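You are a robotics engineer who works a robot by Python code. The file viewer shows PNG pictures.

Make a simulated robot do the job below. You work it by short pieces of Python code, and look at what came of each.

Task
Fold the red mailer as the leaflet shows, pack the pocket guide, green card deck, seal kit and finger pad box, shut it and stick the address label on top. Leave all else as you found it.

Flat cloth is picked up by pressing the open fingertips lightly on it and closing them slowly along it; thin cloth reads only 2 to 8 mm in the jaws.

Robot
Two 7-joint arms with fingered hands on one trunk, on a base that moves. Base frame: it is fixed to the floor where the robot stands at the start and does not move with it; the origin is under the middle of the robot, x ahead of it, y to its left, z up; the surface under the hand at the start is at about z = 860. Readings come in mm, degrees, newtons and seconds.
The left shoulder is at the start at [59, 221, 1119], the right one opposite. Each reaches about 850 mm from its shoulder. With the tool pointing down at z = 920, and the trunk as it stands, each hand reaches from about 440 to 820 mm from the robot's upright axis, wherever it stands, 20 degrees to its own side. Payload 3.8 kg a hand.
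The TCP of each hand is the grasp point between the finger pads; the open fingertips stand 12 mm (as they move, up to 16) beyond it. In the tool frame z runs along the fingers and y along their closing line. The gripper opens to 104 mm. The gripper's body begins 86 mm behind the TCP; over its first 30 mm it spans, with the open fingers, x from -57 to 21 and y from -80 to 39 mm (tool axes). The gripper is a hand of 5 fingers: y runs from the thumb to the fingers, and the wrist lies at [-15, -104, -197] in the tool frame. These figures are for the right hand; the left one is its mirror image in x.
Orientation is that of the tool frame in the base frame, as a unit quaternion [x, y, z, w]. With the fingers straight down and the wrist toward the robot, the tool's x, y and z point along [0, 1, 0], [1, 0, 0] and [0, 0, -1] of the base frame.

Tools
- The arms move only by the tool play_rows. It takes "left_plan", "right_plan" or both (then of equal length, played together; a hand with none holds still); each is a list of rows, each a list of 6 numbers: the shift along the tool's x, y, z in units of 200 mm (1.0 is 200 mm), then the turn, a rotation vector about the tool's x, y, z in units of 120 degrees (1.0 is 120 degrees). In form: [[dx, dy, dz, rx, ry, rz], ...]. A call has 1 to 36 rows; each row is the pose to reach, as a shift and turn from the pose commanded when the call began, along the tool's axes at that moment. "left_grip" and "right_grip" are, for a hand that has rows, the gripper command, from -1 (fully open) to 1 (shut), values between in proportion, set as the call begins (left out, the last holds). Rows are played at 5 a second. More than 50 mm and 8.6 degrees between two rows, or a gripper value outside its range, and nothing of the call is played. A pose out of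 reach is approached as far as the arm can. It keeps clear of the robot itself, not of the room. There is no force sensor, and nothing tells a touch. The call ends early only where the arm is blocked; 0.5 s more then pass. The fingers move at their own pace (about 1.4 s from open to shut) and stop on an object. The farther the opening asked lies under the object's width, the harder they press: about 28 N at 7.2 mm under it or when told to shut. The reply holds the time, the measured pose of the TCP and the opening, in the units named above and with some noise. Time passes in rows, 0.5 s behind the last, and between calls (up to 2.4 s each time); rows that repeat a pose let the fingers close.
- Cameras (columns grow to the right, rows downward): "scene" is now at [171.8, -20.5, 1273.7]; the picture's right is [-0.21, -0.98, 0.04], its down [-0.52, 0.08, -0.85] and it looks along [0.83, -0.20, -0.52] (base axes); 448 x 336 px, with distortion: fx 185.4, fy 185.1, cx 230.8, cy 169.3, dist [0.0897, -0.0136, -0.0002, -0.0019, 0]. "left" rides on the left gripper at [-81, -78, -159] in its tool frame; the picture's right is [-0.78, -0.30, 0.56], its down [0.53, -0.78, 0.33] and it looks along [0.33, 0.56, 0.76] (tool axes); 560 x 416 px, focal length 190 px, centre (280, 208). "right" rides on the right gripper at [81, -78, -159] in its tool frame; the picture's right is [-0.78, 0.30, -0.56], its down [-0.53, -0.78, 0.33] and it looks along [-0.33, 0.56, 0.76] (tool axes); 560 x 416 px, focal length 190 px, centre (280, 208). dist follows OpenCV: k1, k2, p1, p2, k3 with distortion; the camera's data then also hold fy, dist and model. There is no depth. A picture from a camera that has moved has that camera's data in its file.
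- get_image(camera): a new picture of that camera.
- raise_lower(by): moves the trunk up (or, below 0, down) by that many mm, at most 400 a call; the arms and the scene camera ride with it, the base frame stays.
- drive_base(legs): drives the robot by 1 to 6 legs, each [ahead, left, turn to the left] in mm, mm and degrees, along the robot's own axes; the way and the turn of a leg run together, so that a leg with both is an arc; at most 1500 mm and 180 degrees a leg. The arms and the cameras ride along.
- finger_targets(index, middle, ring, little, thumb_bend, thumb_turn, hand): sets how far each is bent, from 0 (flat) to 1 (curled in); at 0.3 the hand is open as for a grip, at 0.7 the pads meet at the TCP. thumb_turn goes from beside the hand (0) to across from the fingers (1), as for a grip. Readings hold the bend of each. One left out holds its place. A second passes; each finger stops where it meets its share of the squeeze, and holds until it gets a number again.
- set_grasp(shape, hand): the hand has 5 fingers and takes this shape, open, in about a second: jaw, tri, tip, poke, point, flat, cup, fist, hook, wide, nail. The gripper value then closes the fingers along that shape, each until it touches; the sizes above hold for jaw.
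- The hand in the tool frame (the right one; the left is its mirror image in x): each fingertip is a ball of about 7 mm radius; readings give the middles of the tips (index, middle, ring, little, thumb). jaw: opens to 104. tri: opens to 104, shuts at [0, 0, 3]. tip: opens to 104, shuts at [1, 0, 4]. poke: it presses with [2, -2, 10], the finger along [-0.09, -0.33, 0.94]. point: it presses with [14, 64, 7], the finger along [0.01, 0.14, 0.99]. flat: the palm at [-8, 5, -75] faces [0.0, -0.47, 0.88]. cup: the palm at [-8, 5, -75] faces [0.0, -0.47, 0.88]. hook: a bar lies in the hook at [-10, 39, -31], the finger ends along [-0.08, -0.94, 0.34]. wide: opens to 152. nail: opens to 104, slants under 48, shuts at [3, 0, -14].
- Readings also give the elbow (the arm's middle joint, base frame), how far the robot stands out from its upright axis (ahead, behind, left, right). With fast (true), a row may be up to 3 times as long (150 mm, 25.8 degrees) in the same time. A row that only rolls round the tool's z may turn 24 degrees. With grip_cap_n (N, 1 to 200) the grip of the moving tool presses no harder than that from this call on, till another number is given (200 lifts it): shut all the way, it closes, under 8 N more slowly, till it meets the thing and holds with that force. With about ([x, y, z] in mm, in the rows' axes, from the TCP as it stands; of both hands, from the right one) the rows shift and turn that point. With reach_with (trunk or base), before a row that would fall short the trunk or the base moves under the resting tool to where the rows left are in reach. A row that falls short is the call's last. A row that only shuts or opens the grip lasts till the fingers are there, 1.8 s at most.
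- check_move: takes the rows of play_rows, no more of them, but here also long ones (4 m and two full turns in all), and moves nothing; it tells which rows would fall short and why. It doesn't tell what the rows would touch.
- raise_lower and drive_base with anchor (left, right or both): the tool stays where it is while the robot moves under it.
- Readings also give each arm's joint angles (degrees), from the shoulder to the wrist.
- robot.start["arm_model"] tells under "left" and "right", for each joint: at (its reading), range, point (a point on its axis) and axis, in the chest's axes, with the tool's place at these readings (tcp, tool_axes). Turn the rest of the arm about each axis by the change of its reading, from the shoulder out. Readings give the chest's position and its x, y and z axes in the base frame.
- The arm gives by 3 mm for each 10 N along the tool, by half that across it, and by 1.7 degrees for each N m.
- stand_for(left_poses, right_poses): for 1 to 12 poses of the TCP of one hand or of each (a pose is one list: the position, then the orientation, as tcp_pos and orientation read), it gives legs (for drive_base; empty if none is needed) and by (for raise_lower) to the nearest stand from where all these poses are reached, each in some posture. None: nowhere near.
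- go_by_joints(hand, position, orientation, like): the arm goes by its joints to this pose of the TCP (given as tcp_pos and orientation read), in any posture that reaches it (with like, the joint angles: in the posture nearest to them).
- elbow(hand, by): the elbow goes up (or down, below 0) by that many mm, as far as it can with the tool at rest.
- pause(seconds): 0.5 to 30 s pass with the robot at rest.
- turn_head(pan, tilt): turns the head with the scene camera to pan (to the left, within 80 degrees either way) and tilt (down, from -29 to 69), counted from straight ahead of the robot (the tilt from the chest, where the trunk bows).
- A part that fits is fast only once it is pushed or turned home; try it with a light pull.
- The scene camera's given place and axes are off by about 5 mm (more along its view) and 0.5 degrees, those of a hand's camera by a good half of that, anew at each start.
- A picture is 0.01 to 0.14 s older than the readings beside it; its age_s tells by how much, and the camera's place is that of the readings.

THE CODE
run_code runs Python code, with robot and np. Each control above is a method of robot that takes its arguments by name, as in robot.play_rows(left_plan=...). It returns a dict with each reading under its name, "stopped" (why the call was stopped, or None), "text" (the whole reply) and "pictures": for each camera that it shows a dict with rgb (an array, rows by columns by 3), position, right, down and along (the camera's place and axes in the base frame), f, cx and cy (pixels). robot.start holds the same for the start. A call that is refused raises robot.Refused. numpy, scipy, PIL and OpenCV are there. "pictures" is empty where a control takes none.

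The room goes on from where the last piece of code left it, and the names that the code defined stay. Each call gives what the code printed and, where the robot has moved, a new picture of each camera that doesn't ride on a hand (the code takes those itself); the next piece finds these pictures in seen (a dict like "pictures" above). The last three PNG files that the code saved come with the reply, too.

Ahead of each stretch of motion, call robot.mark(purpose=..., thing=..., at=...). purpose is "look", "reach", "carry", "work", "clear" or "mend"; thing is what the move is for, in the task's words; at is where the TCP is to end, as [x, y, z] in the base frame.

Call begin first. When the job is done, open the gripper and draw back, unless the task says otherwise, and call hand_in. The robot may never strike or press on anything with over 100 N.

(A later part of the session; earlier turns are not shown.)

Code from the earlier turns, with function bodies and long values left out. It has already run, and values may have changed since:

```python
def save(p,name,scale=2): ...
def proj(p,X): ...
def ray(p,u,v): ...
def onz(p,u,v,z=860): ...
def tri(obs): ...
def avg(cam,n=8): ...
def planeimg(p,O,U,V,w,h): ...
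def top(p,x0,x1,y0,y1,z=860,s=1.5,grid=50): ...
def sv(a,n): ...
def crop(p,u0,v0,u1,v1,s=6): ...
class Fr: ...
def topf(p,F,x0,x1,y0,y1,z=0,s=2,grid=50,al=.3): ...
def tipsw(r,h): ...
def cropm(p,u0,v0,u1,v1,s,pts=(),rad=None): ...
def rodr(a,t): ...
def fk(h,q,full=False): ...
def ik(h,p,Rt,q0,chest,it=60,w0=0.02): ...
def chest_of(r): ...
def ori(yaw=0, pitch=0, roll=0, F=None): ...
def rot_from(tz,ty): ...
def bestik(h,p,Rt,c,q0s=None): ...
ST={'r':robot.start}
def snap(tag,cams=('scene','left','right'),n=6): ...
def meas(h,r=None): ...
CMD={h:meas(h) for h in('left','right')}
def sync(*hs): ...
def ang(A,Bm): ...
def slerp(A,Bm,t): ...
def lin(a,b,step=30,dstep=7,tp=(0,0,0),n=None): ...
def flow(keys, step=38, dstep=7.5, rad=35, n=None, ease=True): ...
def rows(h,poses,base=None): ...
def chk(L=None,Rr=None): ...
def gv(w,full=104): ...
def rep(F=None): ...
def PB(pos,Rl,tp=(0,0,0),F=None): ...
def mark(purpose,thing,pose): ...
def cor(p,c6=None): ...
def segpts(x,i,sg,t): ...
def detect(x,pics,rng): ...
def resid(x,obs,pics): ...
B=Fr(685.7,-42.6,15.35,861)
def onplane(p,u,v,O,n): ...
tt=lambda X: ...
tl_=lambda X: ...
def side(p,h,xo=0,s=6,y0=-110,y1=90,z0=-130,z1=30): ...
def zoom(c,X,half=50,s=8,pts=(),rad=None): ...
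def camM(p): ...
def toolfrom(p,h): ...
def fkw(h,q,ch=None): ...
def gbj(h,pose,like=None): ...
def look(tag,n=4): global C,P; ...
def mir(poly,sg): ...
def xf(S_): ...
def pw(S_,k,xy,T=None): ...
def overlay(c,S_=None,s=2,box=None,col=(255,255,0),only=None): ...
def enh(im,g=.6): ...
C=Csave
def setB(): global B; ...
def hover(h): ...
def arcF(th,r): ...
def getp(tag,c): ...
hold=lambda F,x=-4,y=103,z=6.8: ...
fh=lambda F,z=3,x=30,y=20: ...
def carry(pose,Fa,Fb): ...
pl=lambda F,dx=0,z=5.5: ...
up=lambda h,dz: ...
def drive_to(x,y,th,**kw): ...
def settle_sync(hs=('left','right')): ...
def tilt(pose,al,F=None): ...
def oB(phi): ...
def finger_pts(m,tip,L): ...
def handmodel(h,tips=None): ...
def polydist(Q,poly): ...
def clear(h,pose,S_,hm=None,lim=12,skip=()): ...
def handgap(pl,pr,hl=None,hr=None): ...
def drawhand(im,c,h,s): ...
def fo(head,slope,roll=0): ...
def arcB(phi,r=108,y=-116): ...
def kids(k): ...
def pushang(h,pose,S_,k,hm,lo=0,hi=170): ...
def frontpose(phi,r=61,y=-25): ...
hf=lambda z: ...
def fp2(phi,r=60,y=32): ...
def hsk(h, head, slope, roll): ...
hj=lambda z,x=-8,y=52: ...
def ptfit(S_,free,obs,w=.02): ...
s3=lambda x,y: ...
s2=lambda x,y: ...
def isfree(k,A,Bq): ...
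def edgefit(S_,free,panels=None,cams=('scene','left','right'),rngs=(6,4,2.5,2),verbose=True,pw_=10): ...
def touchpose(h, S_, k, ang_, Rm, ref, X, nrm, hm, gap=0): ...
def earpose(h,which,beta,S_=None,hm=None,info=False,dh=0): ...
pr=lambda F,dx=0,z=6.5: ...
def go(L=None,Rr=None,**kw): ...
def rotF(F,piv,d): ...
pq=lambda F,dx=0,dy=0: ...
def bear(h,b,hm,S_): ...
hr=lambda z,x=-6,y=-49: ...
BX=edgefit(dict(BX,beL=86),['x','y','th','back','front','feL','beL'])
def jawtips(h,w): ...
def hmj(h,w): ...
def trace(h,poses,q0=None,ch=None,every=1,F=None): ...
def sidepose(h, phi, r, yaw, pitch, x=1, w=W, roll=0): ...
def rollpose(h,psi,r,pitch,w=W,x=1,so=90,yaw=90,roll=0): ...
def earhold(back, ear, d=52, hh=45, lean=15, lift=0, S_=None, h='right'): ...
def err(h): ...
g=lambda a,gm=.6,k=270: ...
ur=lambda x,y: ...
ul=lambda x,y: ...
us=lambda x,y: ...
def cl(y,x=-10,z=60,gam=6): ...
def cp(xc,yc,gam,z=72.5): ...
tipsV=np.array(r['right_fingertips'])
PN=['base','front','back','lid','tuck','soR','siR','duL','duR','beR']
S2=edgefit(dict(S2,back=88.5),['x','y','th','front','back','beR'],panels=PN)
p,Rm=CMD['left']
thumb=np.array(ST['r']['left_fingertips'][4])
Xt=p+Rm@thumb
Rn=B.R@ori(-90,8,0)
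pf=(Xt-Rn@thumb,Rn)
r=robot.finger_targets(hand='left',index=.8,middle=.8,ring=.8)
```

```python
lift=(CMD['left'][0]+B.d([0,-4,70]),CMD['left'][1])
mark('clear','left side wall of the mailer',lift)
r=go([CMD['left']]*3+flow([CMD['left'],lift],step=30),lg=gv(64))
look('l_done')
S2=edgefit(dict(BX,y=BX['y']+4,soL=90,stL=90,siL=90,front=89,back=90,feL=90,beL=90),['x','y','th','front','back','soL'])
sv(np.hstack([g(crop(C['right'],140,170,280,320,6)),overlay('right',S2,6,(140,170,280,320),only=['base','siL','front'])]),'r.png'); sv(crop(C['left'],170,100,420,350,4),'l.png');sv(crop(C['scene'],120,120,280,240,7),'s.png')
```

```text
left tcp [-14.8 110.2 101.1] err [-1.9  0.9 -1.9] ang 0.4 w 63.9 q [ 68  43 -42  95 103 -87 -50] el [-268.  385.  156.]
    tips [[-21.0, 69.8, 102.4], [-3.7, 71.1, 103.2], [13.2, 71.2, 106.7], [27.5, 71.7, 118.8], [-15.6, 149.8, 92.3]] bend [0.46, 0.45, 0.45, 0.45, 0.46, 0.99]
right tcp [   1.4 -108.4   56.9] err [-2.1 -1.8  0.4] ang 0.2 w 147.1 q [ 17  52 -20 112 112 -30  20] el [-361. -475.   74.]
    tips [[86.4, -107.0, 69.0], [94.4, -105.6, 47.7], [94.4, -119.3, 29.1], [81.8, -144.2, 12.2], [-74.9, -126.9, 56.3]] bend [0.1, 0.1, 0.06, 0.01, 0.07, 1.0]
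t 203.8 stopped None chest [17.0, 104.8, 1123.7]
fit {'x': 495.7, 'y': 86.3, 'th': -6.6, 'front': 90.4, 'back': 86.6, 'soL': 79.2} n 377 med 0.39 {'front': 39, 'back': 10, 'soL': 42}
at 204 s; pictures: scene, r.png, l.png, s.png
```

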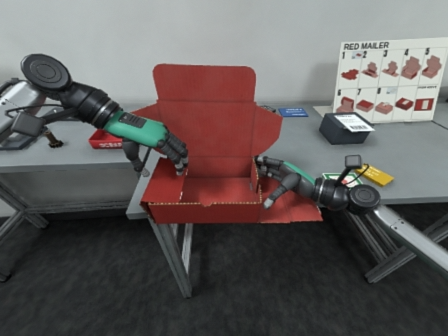

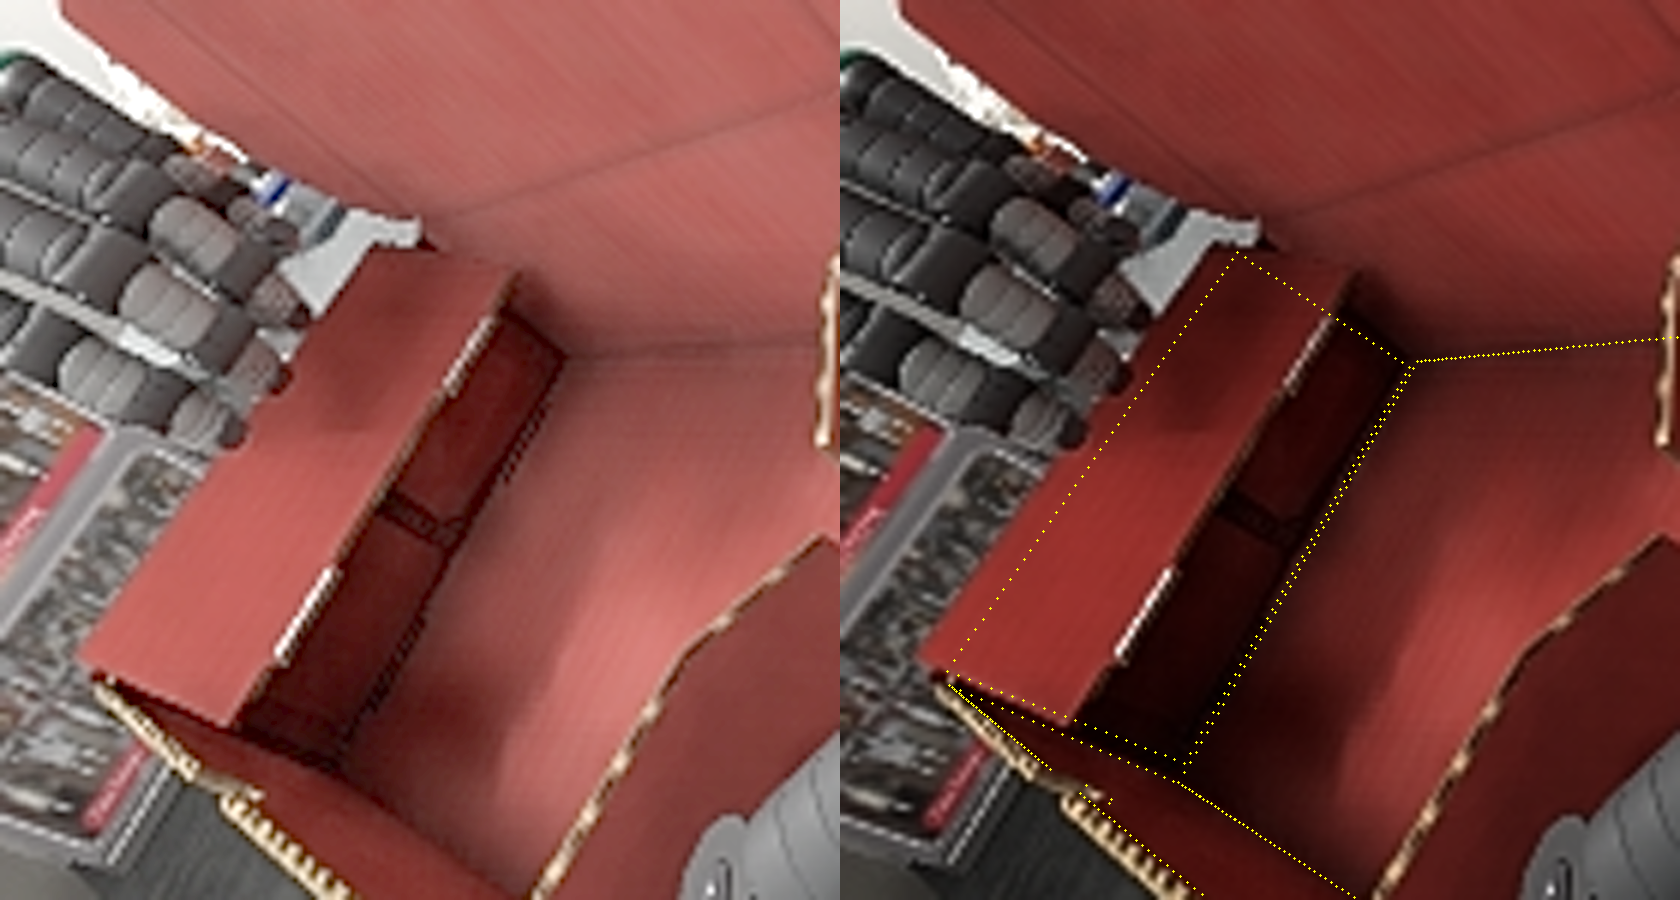

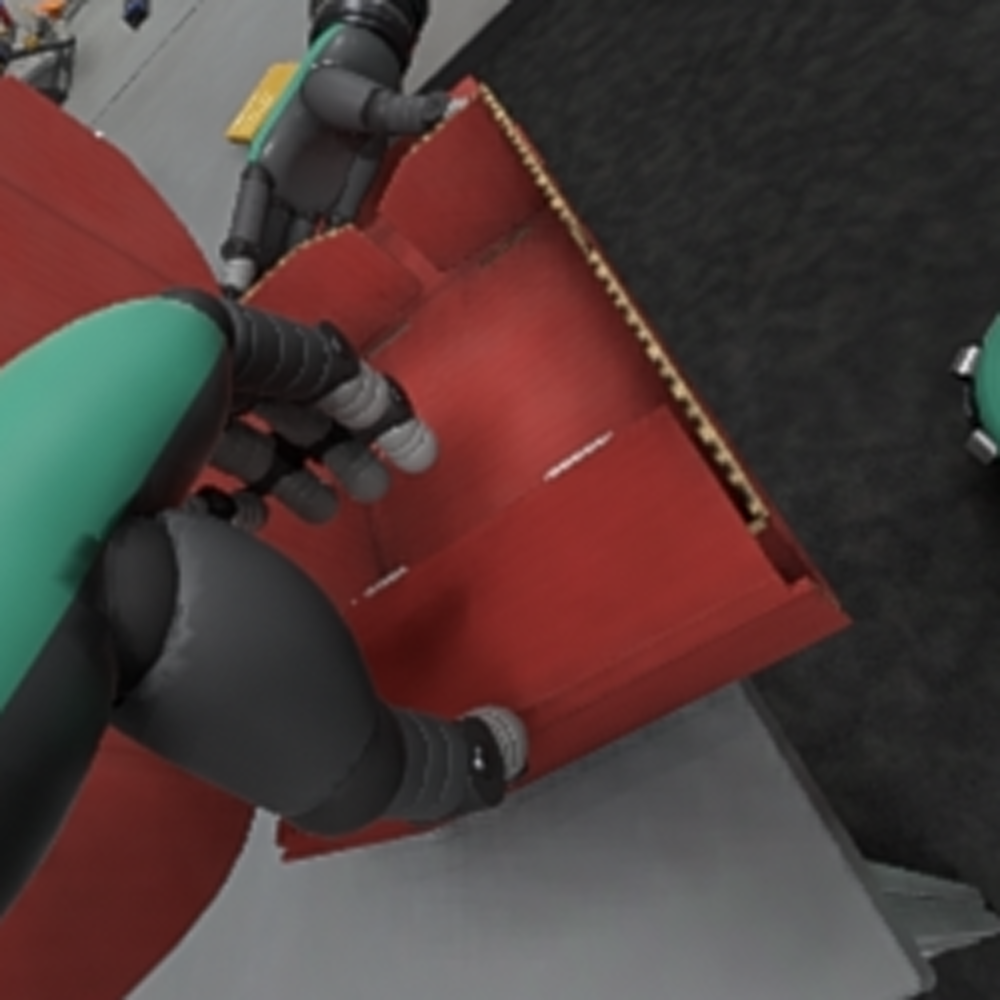

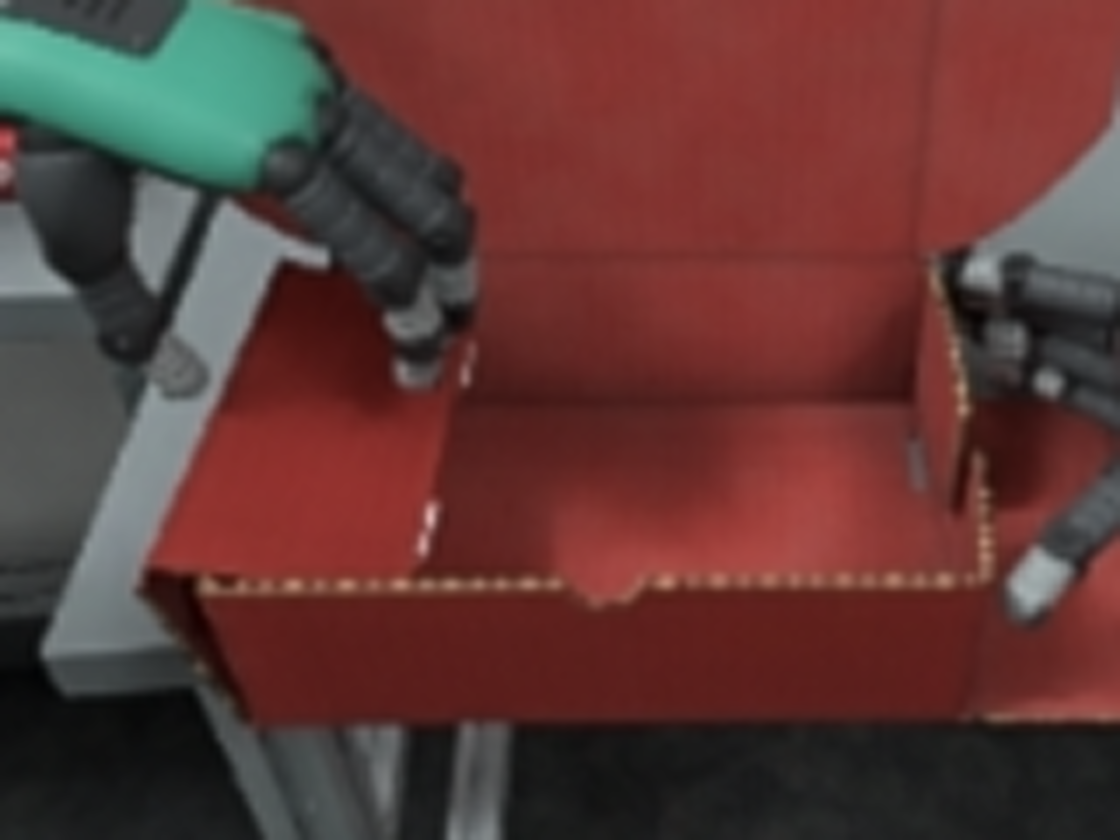

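```python
S3=dict(S2)
Cn=C; C={c:getp('l_pinch3',c) for c in('scene','left','right')}
Sq=edgefit(dict(BX,y=BX['y']+4,soL=90,stL=80,siL=100,front=89,back=90,feL=90,beL=90),['x','y','th','z','rx','ry','front','back','soL'],panels=PN+['soL'])
Bq=Fr(Sq['x'],Sq['y'],Sq['th'])
sv(g(crop(C['right'],150,195,250,305,10),.5),'r.png'); sv(g(crop(C['left'],230,160,370,310,7)),'l.png')
sv(overlay('right',Sq,10,(150,195,250,305),only=['base','siL','soL']),'r2.png')
Cq=C; C=Cn
```

```text
fit {'x': 501.5, 'y': 82.6, 'th': -7.2, 'z': 866.9, 'rx': -1.0, 'ry': 1.3, 'front': 87.5, 'back': 89.7, 'soL': 90.3} n 360 med 0.29 {'front': 63, 'back': 9, 'soL': 39}
at 204 s; pictures: r.png, l.png, r2.png
```

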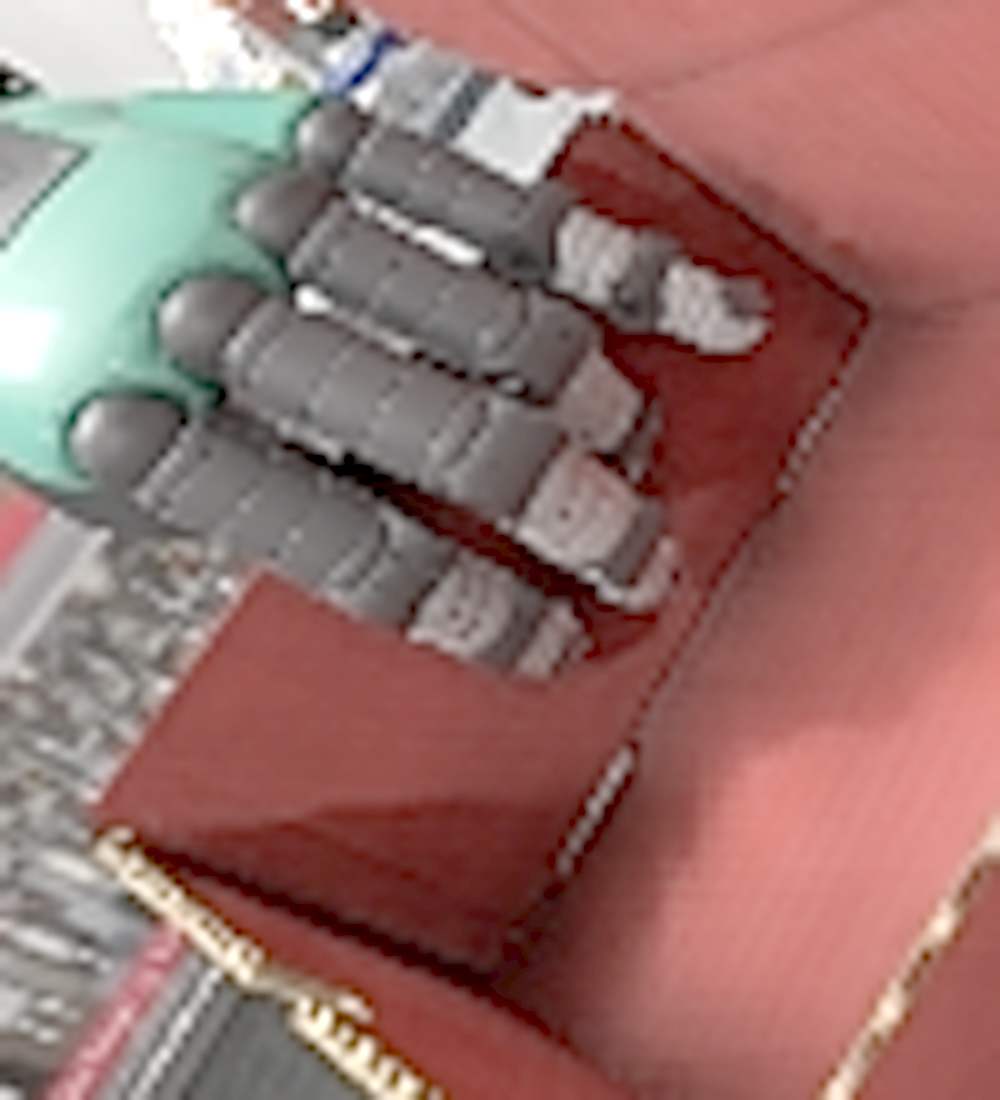

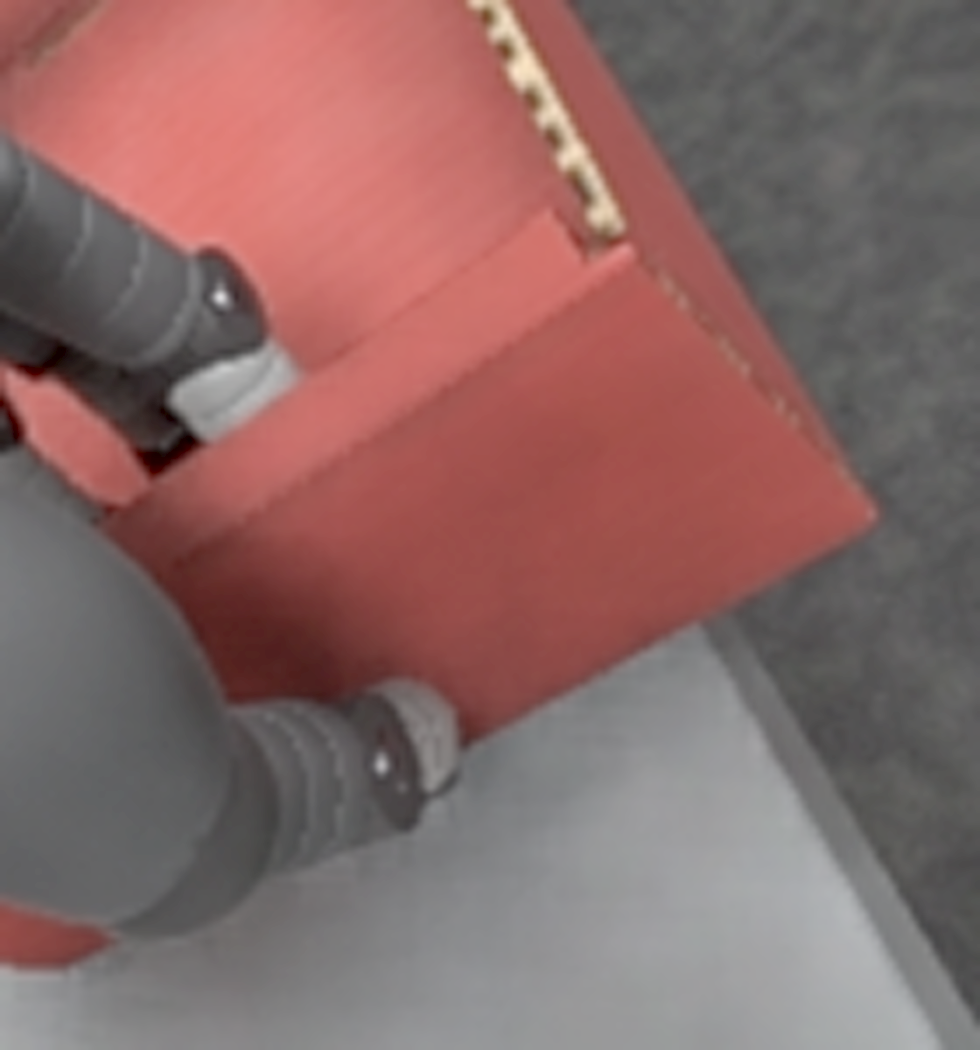

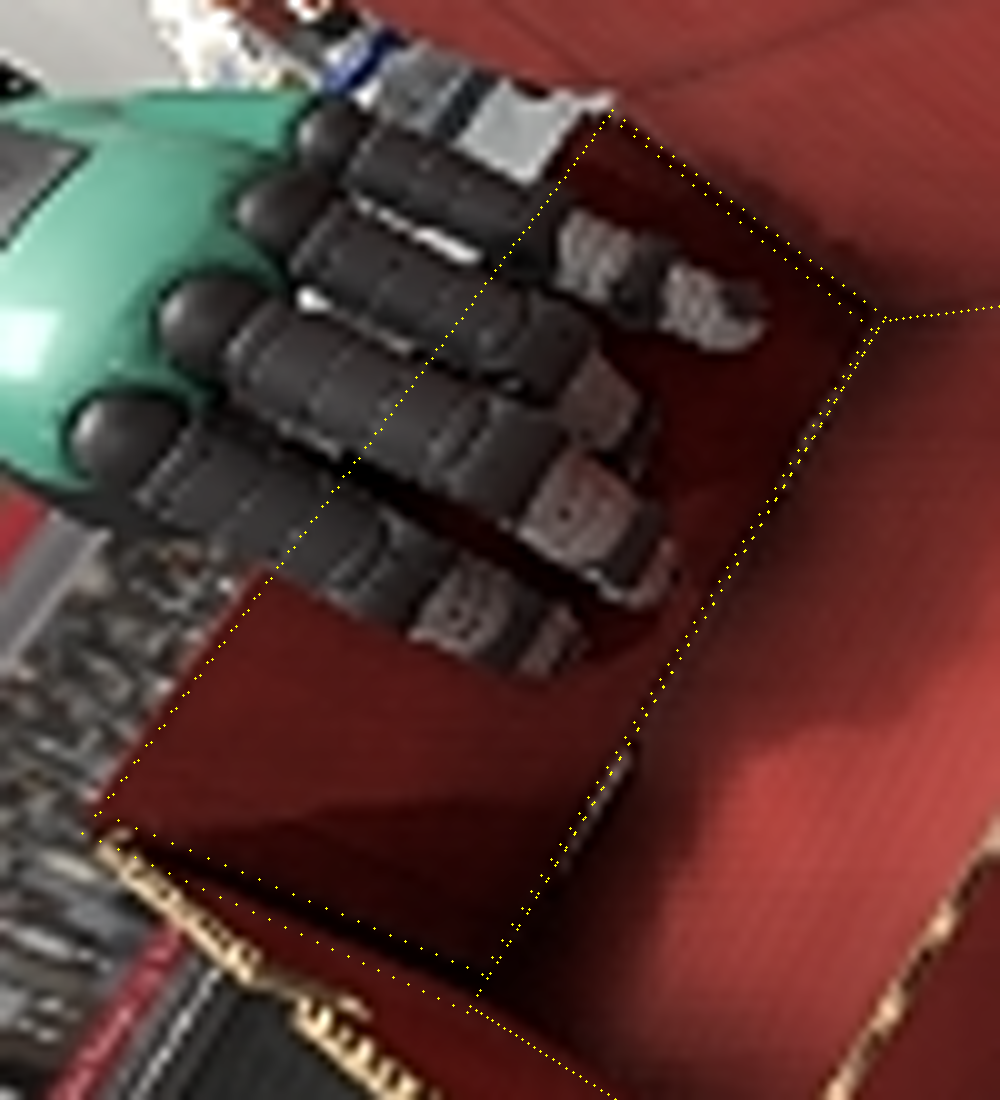

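```python
look('l_sprung',n=6)
S1=dict(S3,soL=76,stL=45,siL=70,front=89,back=87,z=862)
S2=edgefit(S1,['x','y','th','z','rx','ry','front','back','soL','stL','siL','beR','feR'],pw_=5)
sv(overlay('right',S2,3,(130,60,480,380)),'r.png'); sv(overlay('scene',S2,5,(120,30,340,240)),'s.png'); sv(overlay('left',S2,4,(170,90,430,340)),'l.png')
Bq=Fr(S2['x'],S2['y'],S2['th']); print(Bq.l(tipsw(ST['r'],'right')).round(1)); print(Bq.l(tipsw(ST['r'],'left')).round(1))
print(clear('right',meas('right'),S2,handmodel('right'),12))
```

```text
fit {'x': 494.2, 'y': 86.4, 'th': -6.5, 'z': 864.0, 'rx': 0.0, 'ry': 0.6, 'front': 88.8, 'back': 86.7, 'soL': 79.7, 'stL': 38.9, 'siL': 82.4, 'beR': 87.4, 'feR': 86.8} n 466 med 0.41 {'front': 53, 'back': 10, 'soL': 40, 'stL': 36, 'siL': 52, 'feR': 23, 'beR': 27}
[[  92.5 -118.4   69. ]
 [ 100.5 -117.2   47.7]
 [ 100.2 -130.9   29.1]
 [  87.  -155.5   12.2]
 [ -69.3 -134.2   56.3]]
[[-10.4  61.1 102.4]
 [  6.9  61.9 103.2]
 [ 23.9  61.6 106.7]
 [ 38.1  61.8 118.8]
 [ -2.9 140.9  92.3]]
{'front': ('thumb3', 10), 'back': ('index3', 1), 'lid': ('index3', 8), 'feR': ('thumb3', 6), 'beR': ('index3', 1), 'soR': ('little3', 5), 'duR': ('index2', 6), 'table': ('little3', 5)}
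at 204 s; pictures: r.png, s.png, l.png
```

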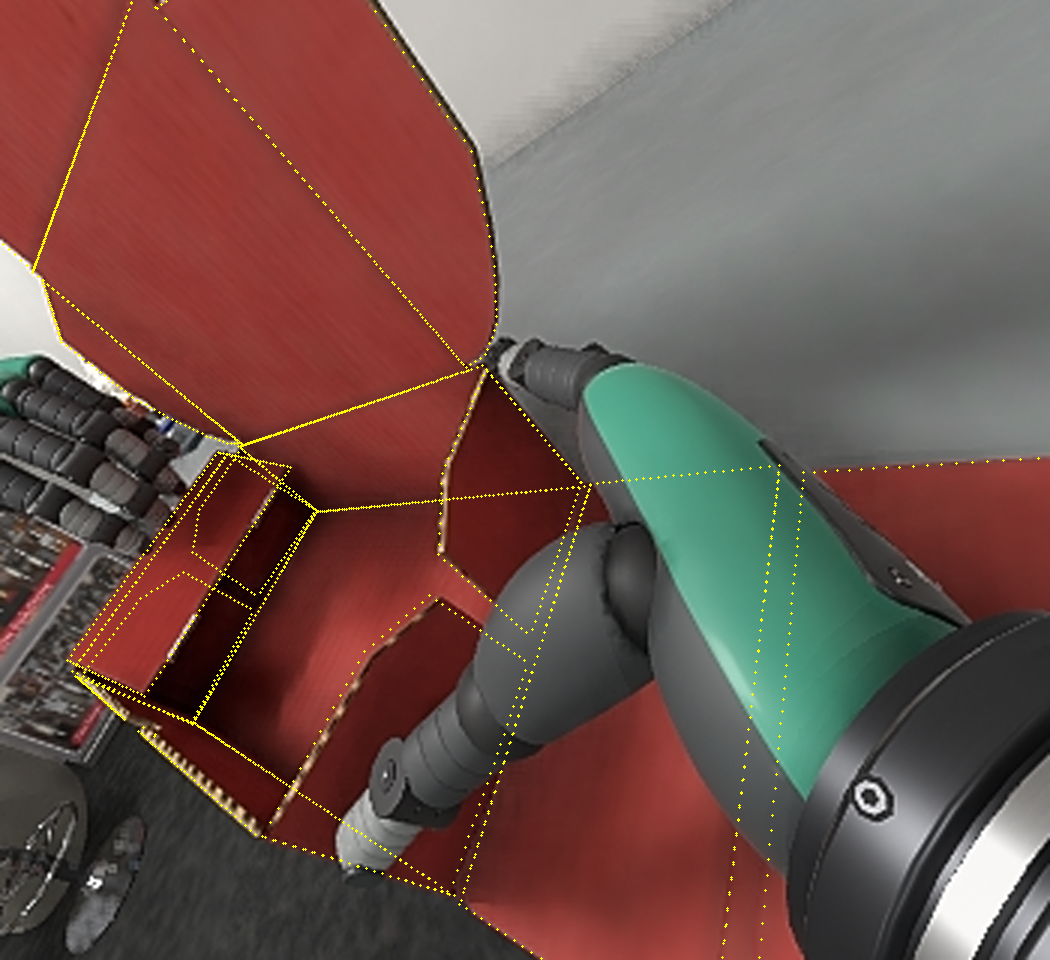

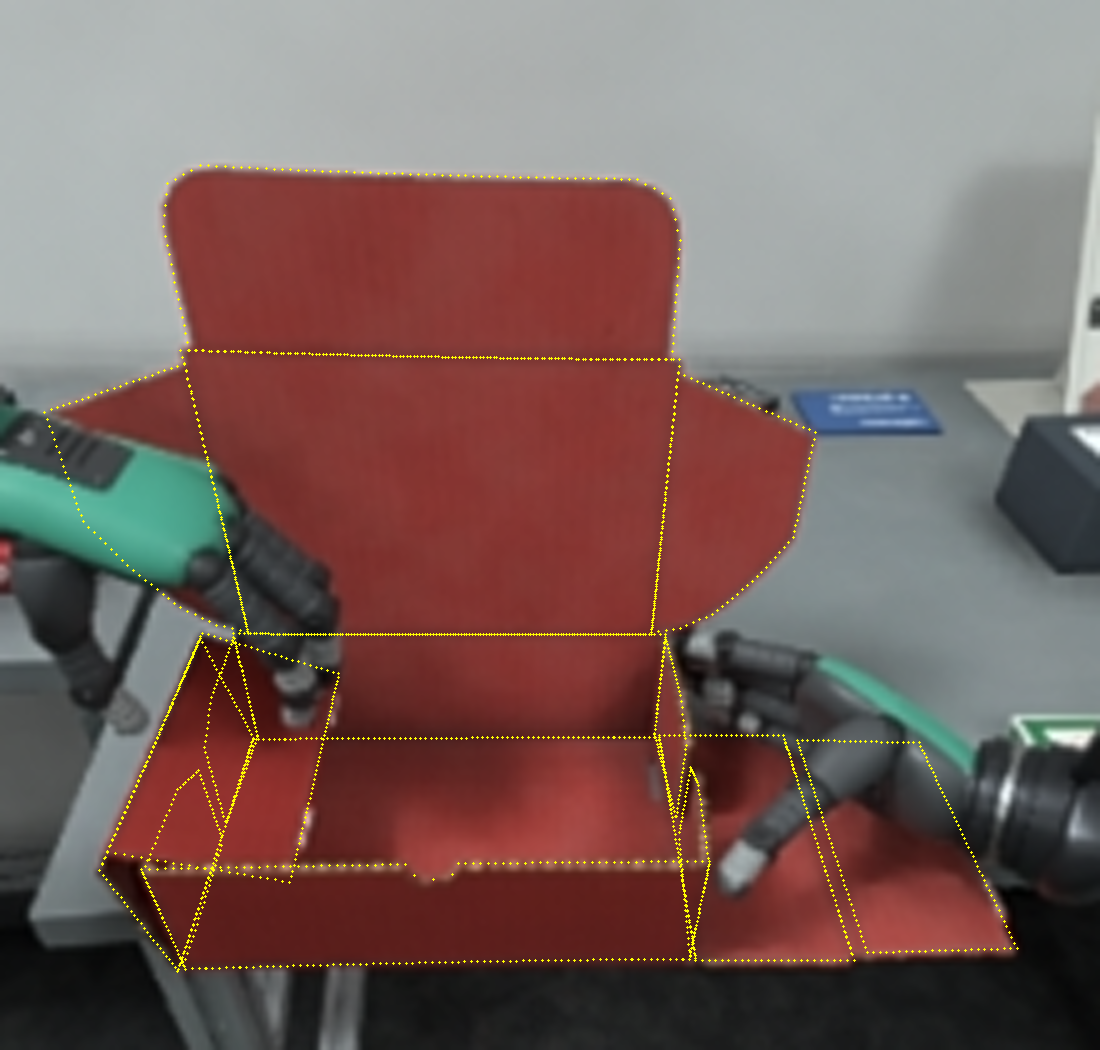

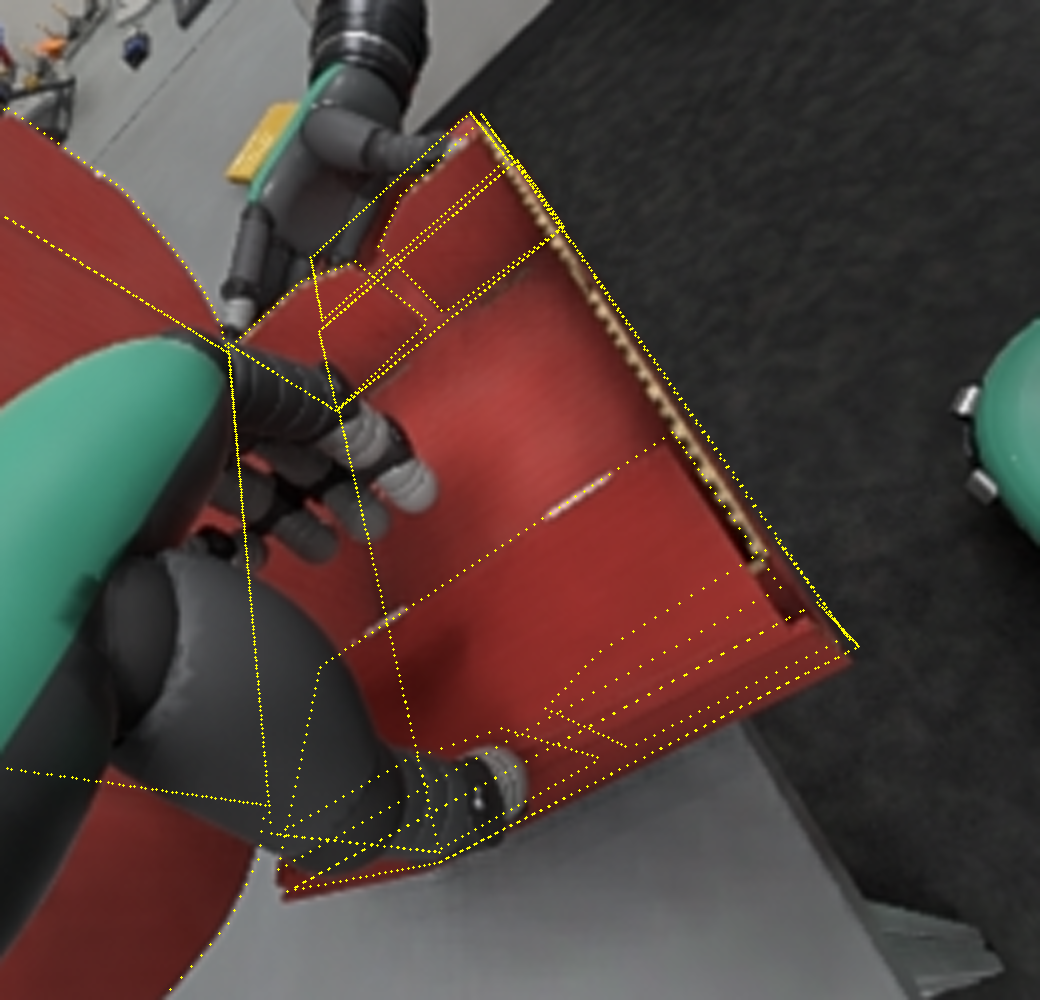

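```python
BX.update({k:S2[k] for k in('x','y','th','front','back','soL','stL','siL','beR','feR')}); BX.update(x=494.8,feL=87,beL=87); setB()
tipsV=np.array([[11.7,95.7,-23.9],[-11.2,106.3,-20.3],[-33.5,97.4,-24.6],[-53.2,75,-35.9],[-2.4,-78.3,-8]]); hmV=handmodel('right',tipsV)
RK=[cp(88,-127,9),cp(83,-121,8),cp(81,-119,5.5),cp(80.5,-118.5,3.5)]
for p in [CMD['right']]+RK: print(B.l(p[0]).round(1),'thumb',B.l(p[0]+p[1]@tipsV[4]).round(1),clear('right',p,BX,hmV,6))
tipsA=np.array([[-6,43,4],[11,43,4],[27,44,0],[43,50,-16],[0,-11,3.]]); hmA=handmodel('left',tipsA)
def lp(y,z,pitch,x=-5): return PB((x,y,z),ori(-90,pitch,0))
for nm,p,S_ in(('hover',lp(136,88,10),BX),('touch',lp(133,70,12),BX),('in',lp(122,62,12),dict(BX,soL=88,stL=50,siL=75)),('mid',lp(120,46,10),dict(BX,soL=90,stL=60,siL=80)),('low',lp(120,34,6),dict(BX,soL=90,stL=65,siL=85))):
    print(nm,B.l(p[0]+tipsA@p[1].T).round()[[1,4]].tolist(),clear('left',p,S_,hmA,10))
```

```text
[   9.1 -116.    56.5] thumb [ -67.9 -132.5   55.8] {'feR': ('thumb3', 4), 'table': ('little3', 5)}
[  -1.  -121.3   56.5] thumb [ -77.  -141.7   55.8] {'soR': ('little3', 3), 'table': ('little3', 5)}
[  -5.9 -113.7   56.5] thumb [ -82.3 -132.8   55.8] {'back': ('index3', 3), 'beR': ('index3', 2), 'soR': ('little3', 3), 'duR': ('index3', 3), 'table': ('little3', 5)}
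[  -7.5 -107.8   56.5] thumb [ -84.6 -123.6   55.8] {'front': ('thumb3', 0), 'back': ('index3', 0), 'lid': ('index3', 5), 'feR': ('thumb3', 0), 'beR': ('index3', 0), 'soR': ('little3', 3), 'duR': ('index3', 2), 'table': ('little3', 5)}
[  -7.5 -104.3   56.5] thumb [ -85.2 -117.3   55.8] {'front': ('thumb3', -3), 'back': ('index3', 0), 'lid': ('index3', 5), 'feR': ('thumb3', -3), 'beR': ('index3', -1), 'soR': ('little3', 3), 'duR': ('index3', 1), 'table': ('little3', 5)}
hover [[6.0, 93.0, 92.0], [-5.0, 146.0, 83.0]] {'soL': ('thumb3', 4), 'stL': ('thumb3', 4), 'siL': ('thumb3', 7)}
touch [[6.0, 90.0, 75.0], [-5.0, 143.0, 65.0]] {'soL': ('thumb3', 1), 'stL': ('thumb3', 3), 'siL': ('index3', -2)}
in [[6.0, 79.0, 67.0], [-5.0, 132.0, 57.0]] {'feL': ('thumb3', 1), 'beL': ('thumb3', 7), 'soL': ('thumb3', 0), 'stL': ('thumb2', 6), 'siL': ('index3', -1)}
mid [[6.0, 77.0, 50.0], [-5.0, 130.0, 41.0]] {'feL': ('thumb3', -1), 'beL': ('thumb3', 5), 'soL': ('thumb3', 0), 'siL': ('index3', -1)}
low [[6.0, 77.0, 35.0], [-5.0, 131.0, 30.0]] {'feL': ('thumb3', -1), 'beL': ('thumb3', 5), 'soL': ('thumb3', 0), 'stL': ('thumb1', 10), 'siL': ('index3', 0)}
at 204 s; pictures: none, as the robot has not moved
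```

```python
mark('mend','left inner panel of the mailer',lp(136,90,10))
r=robot.finger_targets(hand='right',index=0,middle=0,ring=0,thumb_bend=0); ST['r']=r
RK=[cp(93,-128,7),cp(88,-127,9),cp(85,-124,8.5),cp(83,-121,8),cp(81,-119,6),cp(80.5,-118.5,4.2)]
r=go(flow([CMD['left'],lp(138,92,10)],n=5),RK,quiet=True)
r=robot.finger_targets(hand='left',thumb_bend=.66,little=.3); ST['r']=r; rep()
look('l_retry')
S2=edgefit(BX,['x','y','th','front','back','soL','stL','siL','beR','feR'],pw_=5)
sv(overlay('right',S2,3,(130,60,480,380)),'r.png'); sv(overlay('scene',S2,5,(120,30,340,240)),'s.png')
```

```text
left tcp [ -5.2 136.5  93.1] err [-0.2 -1.5  1.1] ang 0.4 w 38.0 q [ 64  48 -38  95 106 -86 -54] el [-273.  398.  152.]
    tips [[-11.6, 96.2, 95.6], [5.7, 97.5, 96.4], [22.7, 97.5, 99.8], [37.1, 84.6, 121.3], [-8.8, 149.7, 87.8]] bend [0.46, 0.45, 0.45, 0.31, 0.66, 1.0]
right tcp [  -9.2 -105.    59.1] err [-1.5  0.4  2.6] ang 0.1 w 160.9 q [ 15  55 -22 117 110 -23  24] el [-377. -484.   85.]
    tips [[88.3, -120.6, 76.1], [97.9, -118.4, 52.5], [90.7, -127.6, 32.8], [69.1, -145.7, 14.7], [-86.4, -119.0, 58.5]] bend [0.0, 0.0, 0.0, 0.01, 0.07, 1.0]
t 207.7 stopped None chest [16.6, 104.8, 1124.7]
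fit {'x': 495.1, 'y': 87.3, 'th': -7.0, 'front': 88.5, 'back': 85.9, 'soL': 75.9, 'stL': 38.8, 'siL': 82.1, 'beR': 87.6, 'feR': 88.6} n 471 med 0.44 {'front': 45, 'back': 7, 'soL': 29, 'stL': 26, 'siL': 57, 'feR': 24, 'beR': 29}
at 208 s; pictures: scene, r.png, s.png
```

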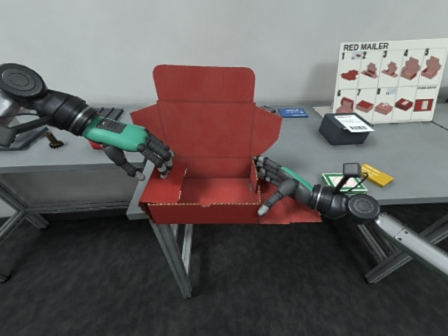

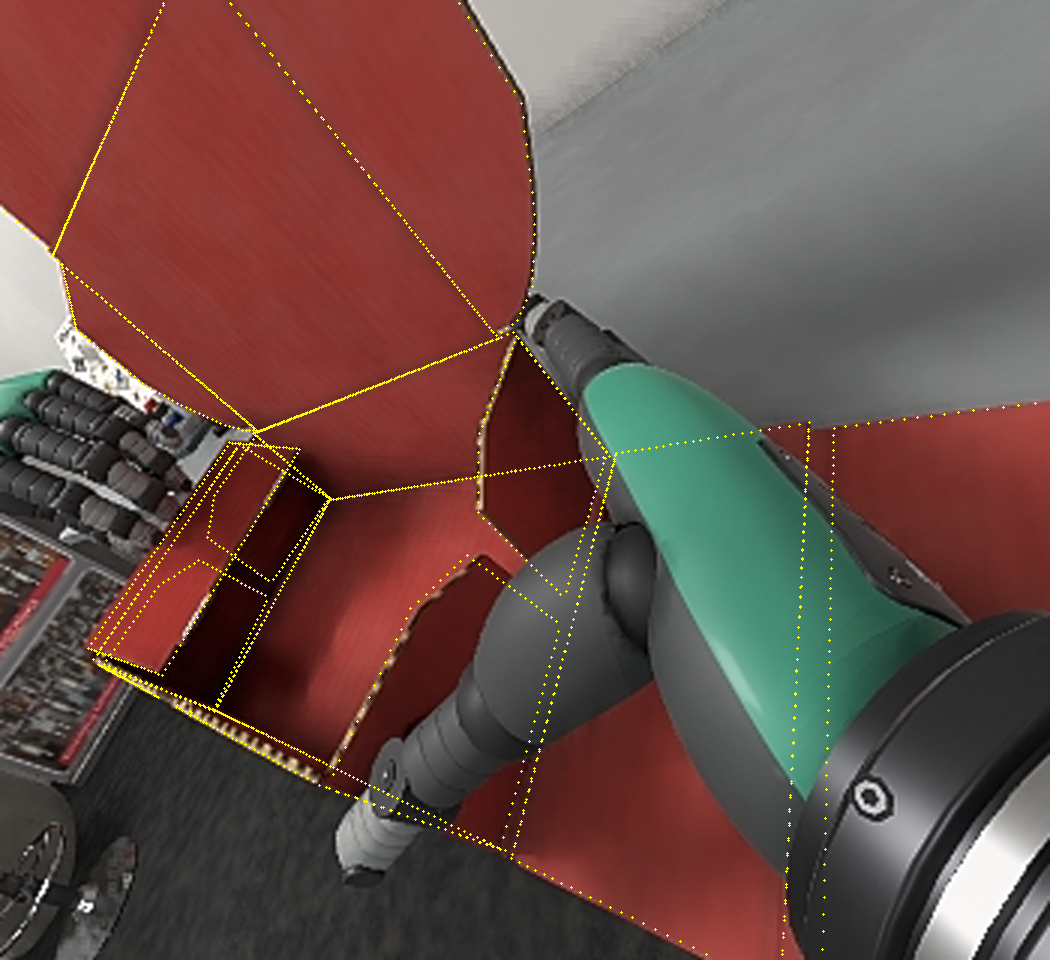

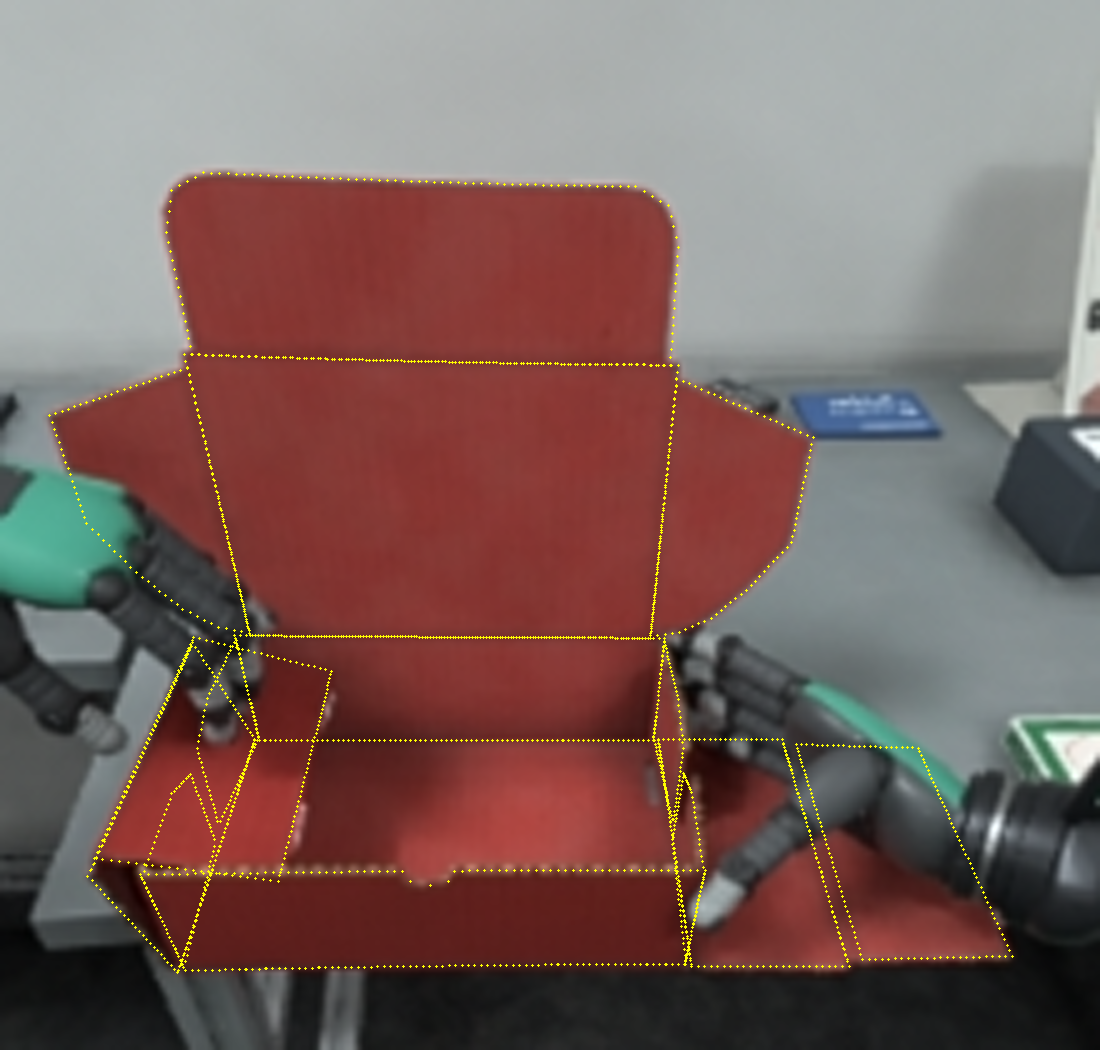

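```python
BX.update({k:S2[k] for k in('x','y','th','front','back','beR','feR')}); setB()
A=flow([CMD['left'],lp(140,74,16),lp(130,70,16),lp(120,64,14)],step=11,dstep=4,rad=5,ease=False)
mark('work','left side wall of the mailer',lp(119,34,6))
r=go(A,quiet=True); print(err('left'))
r=robot.finger_targets(hand='right',middle=.08,index=.02); ST['r']=r; rep()
look('l_retry2')
S2=edgefit(dict(BX,soL=89,stL=50,siL=75,back=88),['x','y','th','front','back','soL','stL','siL','beR','feR'],pw_=5)
sv(overlay('right',S2,3,(130,60,480,380)),'r.png'); sv(overlay('scene',S2,5,(120,30,340,240)),'s.png')
```

```text
[1.3 0.6 3.8]
left tcp [ -3.8 120.7  67.9] err [1.2 0.7 3.9] ang 0.2 w 32.2 q [ 60  47 -39  94 108 -82 -58] el [-280.  390.  138.]
    tips [[-10.1, 80.8, 73.5], [7.2, 82.1, 74.2], [24.1, 82.5, 77.5], [39.2, 70.3, 101.0], [-4.7, 128.1, 65.2]] bend [0.46, 0.45, 0.45, 0.3, 0.65, 1.0]
right tcp [  -8.4 -106.2   59.2] err [-1.4  0.1  2.7] ang 0.1 w 158.8 q [ 15  55 -22 117 110 -23  24] el [-372. -488.   85.]
    tips [[86.9, -117.3, 74.7], [86.7, -109.9, 50.4], [91.7, -128.0, 32.9], [70.2, -146.2, 14.8], [-85.7, -121.6, 55.8]] bend [0.01, 0.09, 0.0, 0.01, 0.03, 1.0]
t 210.6 stopped None chest [16.7, 104.9, 1124.4]
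fit {'x': 494.8, 'y': 83.4, 'th': -7.9, 'front': 90.6, 'back': 88.3, 'soL': 86.1, 'stL': 27.8, 'siL': 102.1, 'beR': 89.3, 'feR': 90.5} n 359 med 0.44 {'front': 49, 'back': 9, 'soL': 31, 'stL': 13, 'siL': 20, 'feR': 24, 'beR': 21}
at 211 s; pictures: scene, r.png, s.png
```

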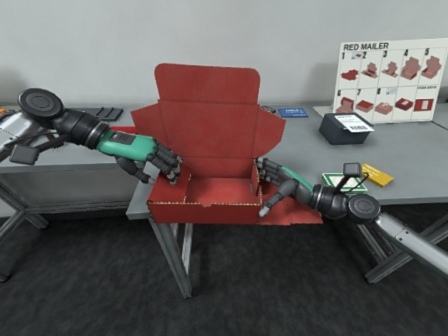

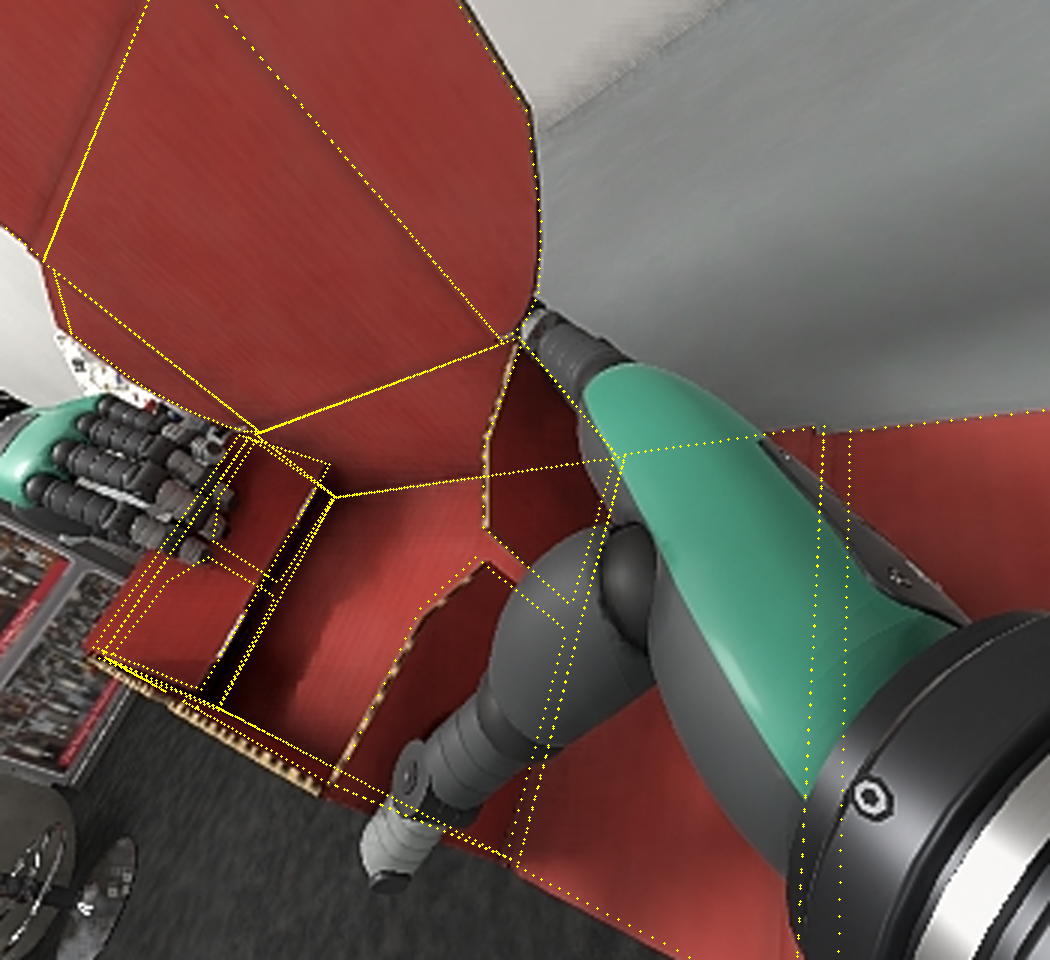

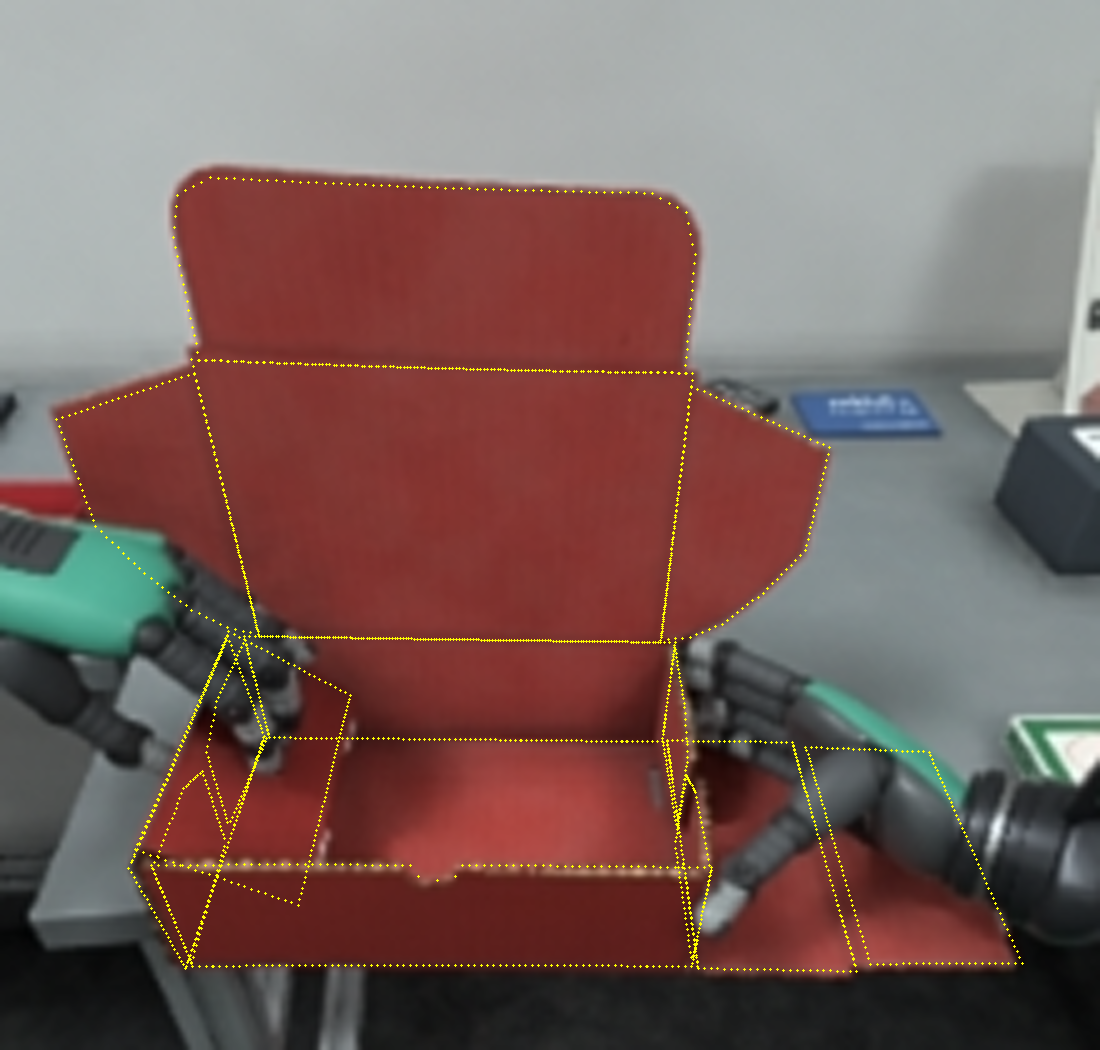

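```python
look('l_retry3',n=6)
S2=edgefit(S2,['x','y','th','z','rx','ry','front','back','soL','stL','siL'],pw_=5)
sv(np.hstack([g(crop(C['right'],150,190,260,310,8),.4),overlay('right',S2,8,(150,190,260,310),only=['base','siL','beL','feL'])]),'r.png'); sv(overlay('scene',S2,5,(120,30,340,240)),'s.png'); sv(overlay('left',S2,4,(170,90,430,340)),'l.png')
```

```text
fit {'x': 494.2, 'y': 85.9, 'th': -7.4, 'z': 865.6, 'rx': 1.2, 'ry': 0.2, 'front': 87.7, 'back': 88.6, 'soL': 89.1, 'stL': 24.3, 'siL': 108.5} n 426 med 0.38 {'front': 57, 'back': 9, 'soL': 33, 'stL': 20, 'siL': 26}
at 211 s; pictures: r.png, s.png, l.png
```

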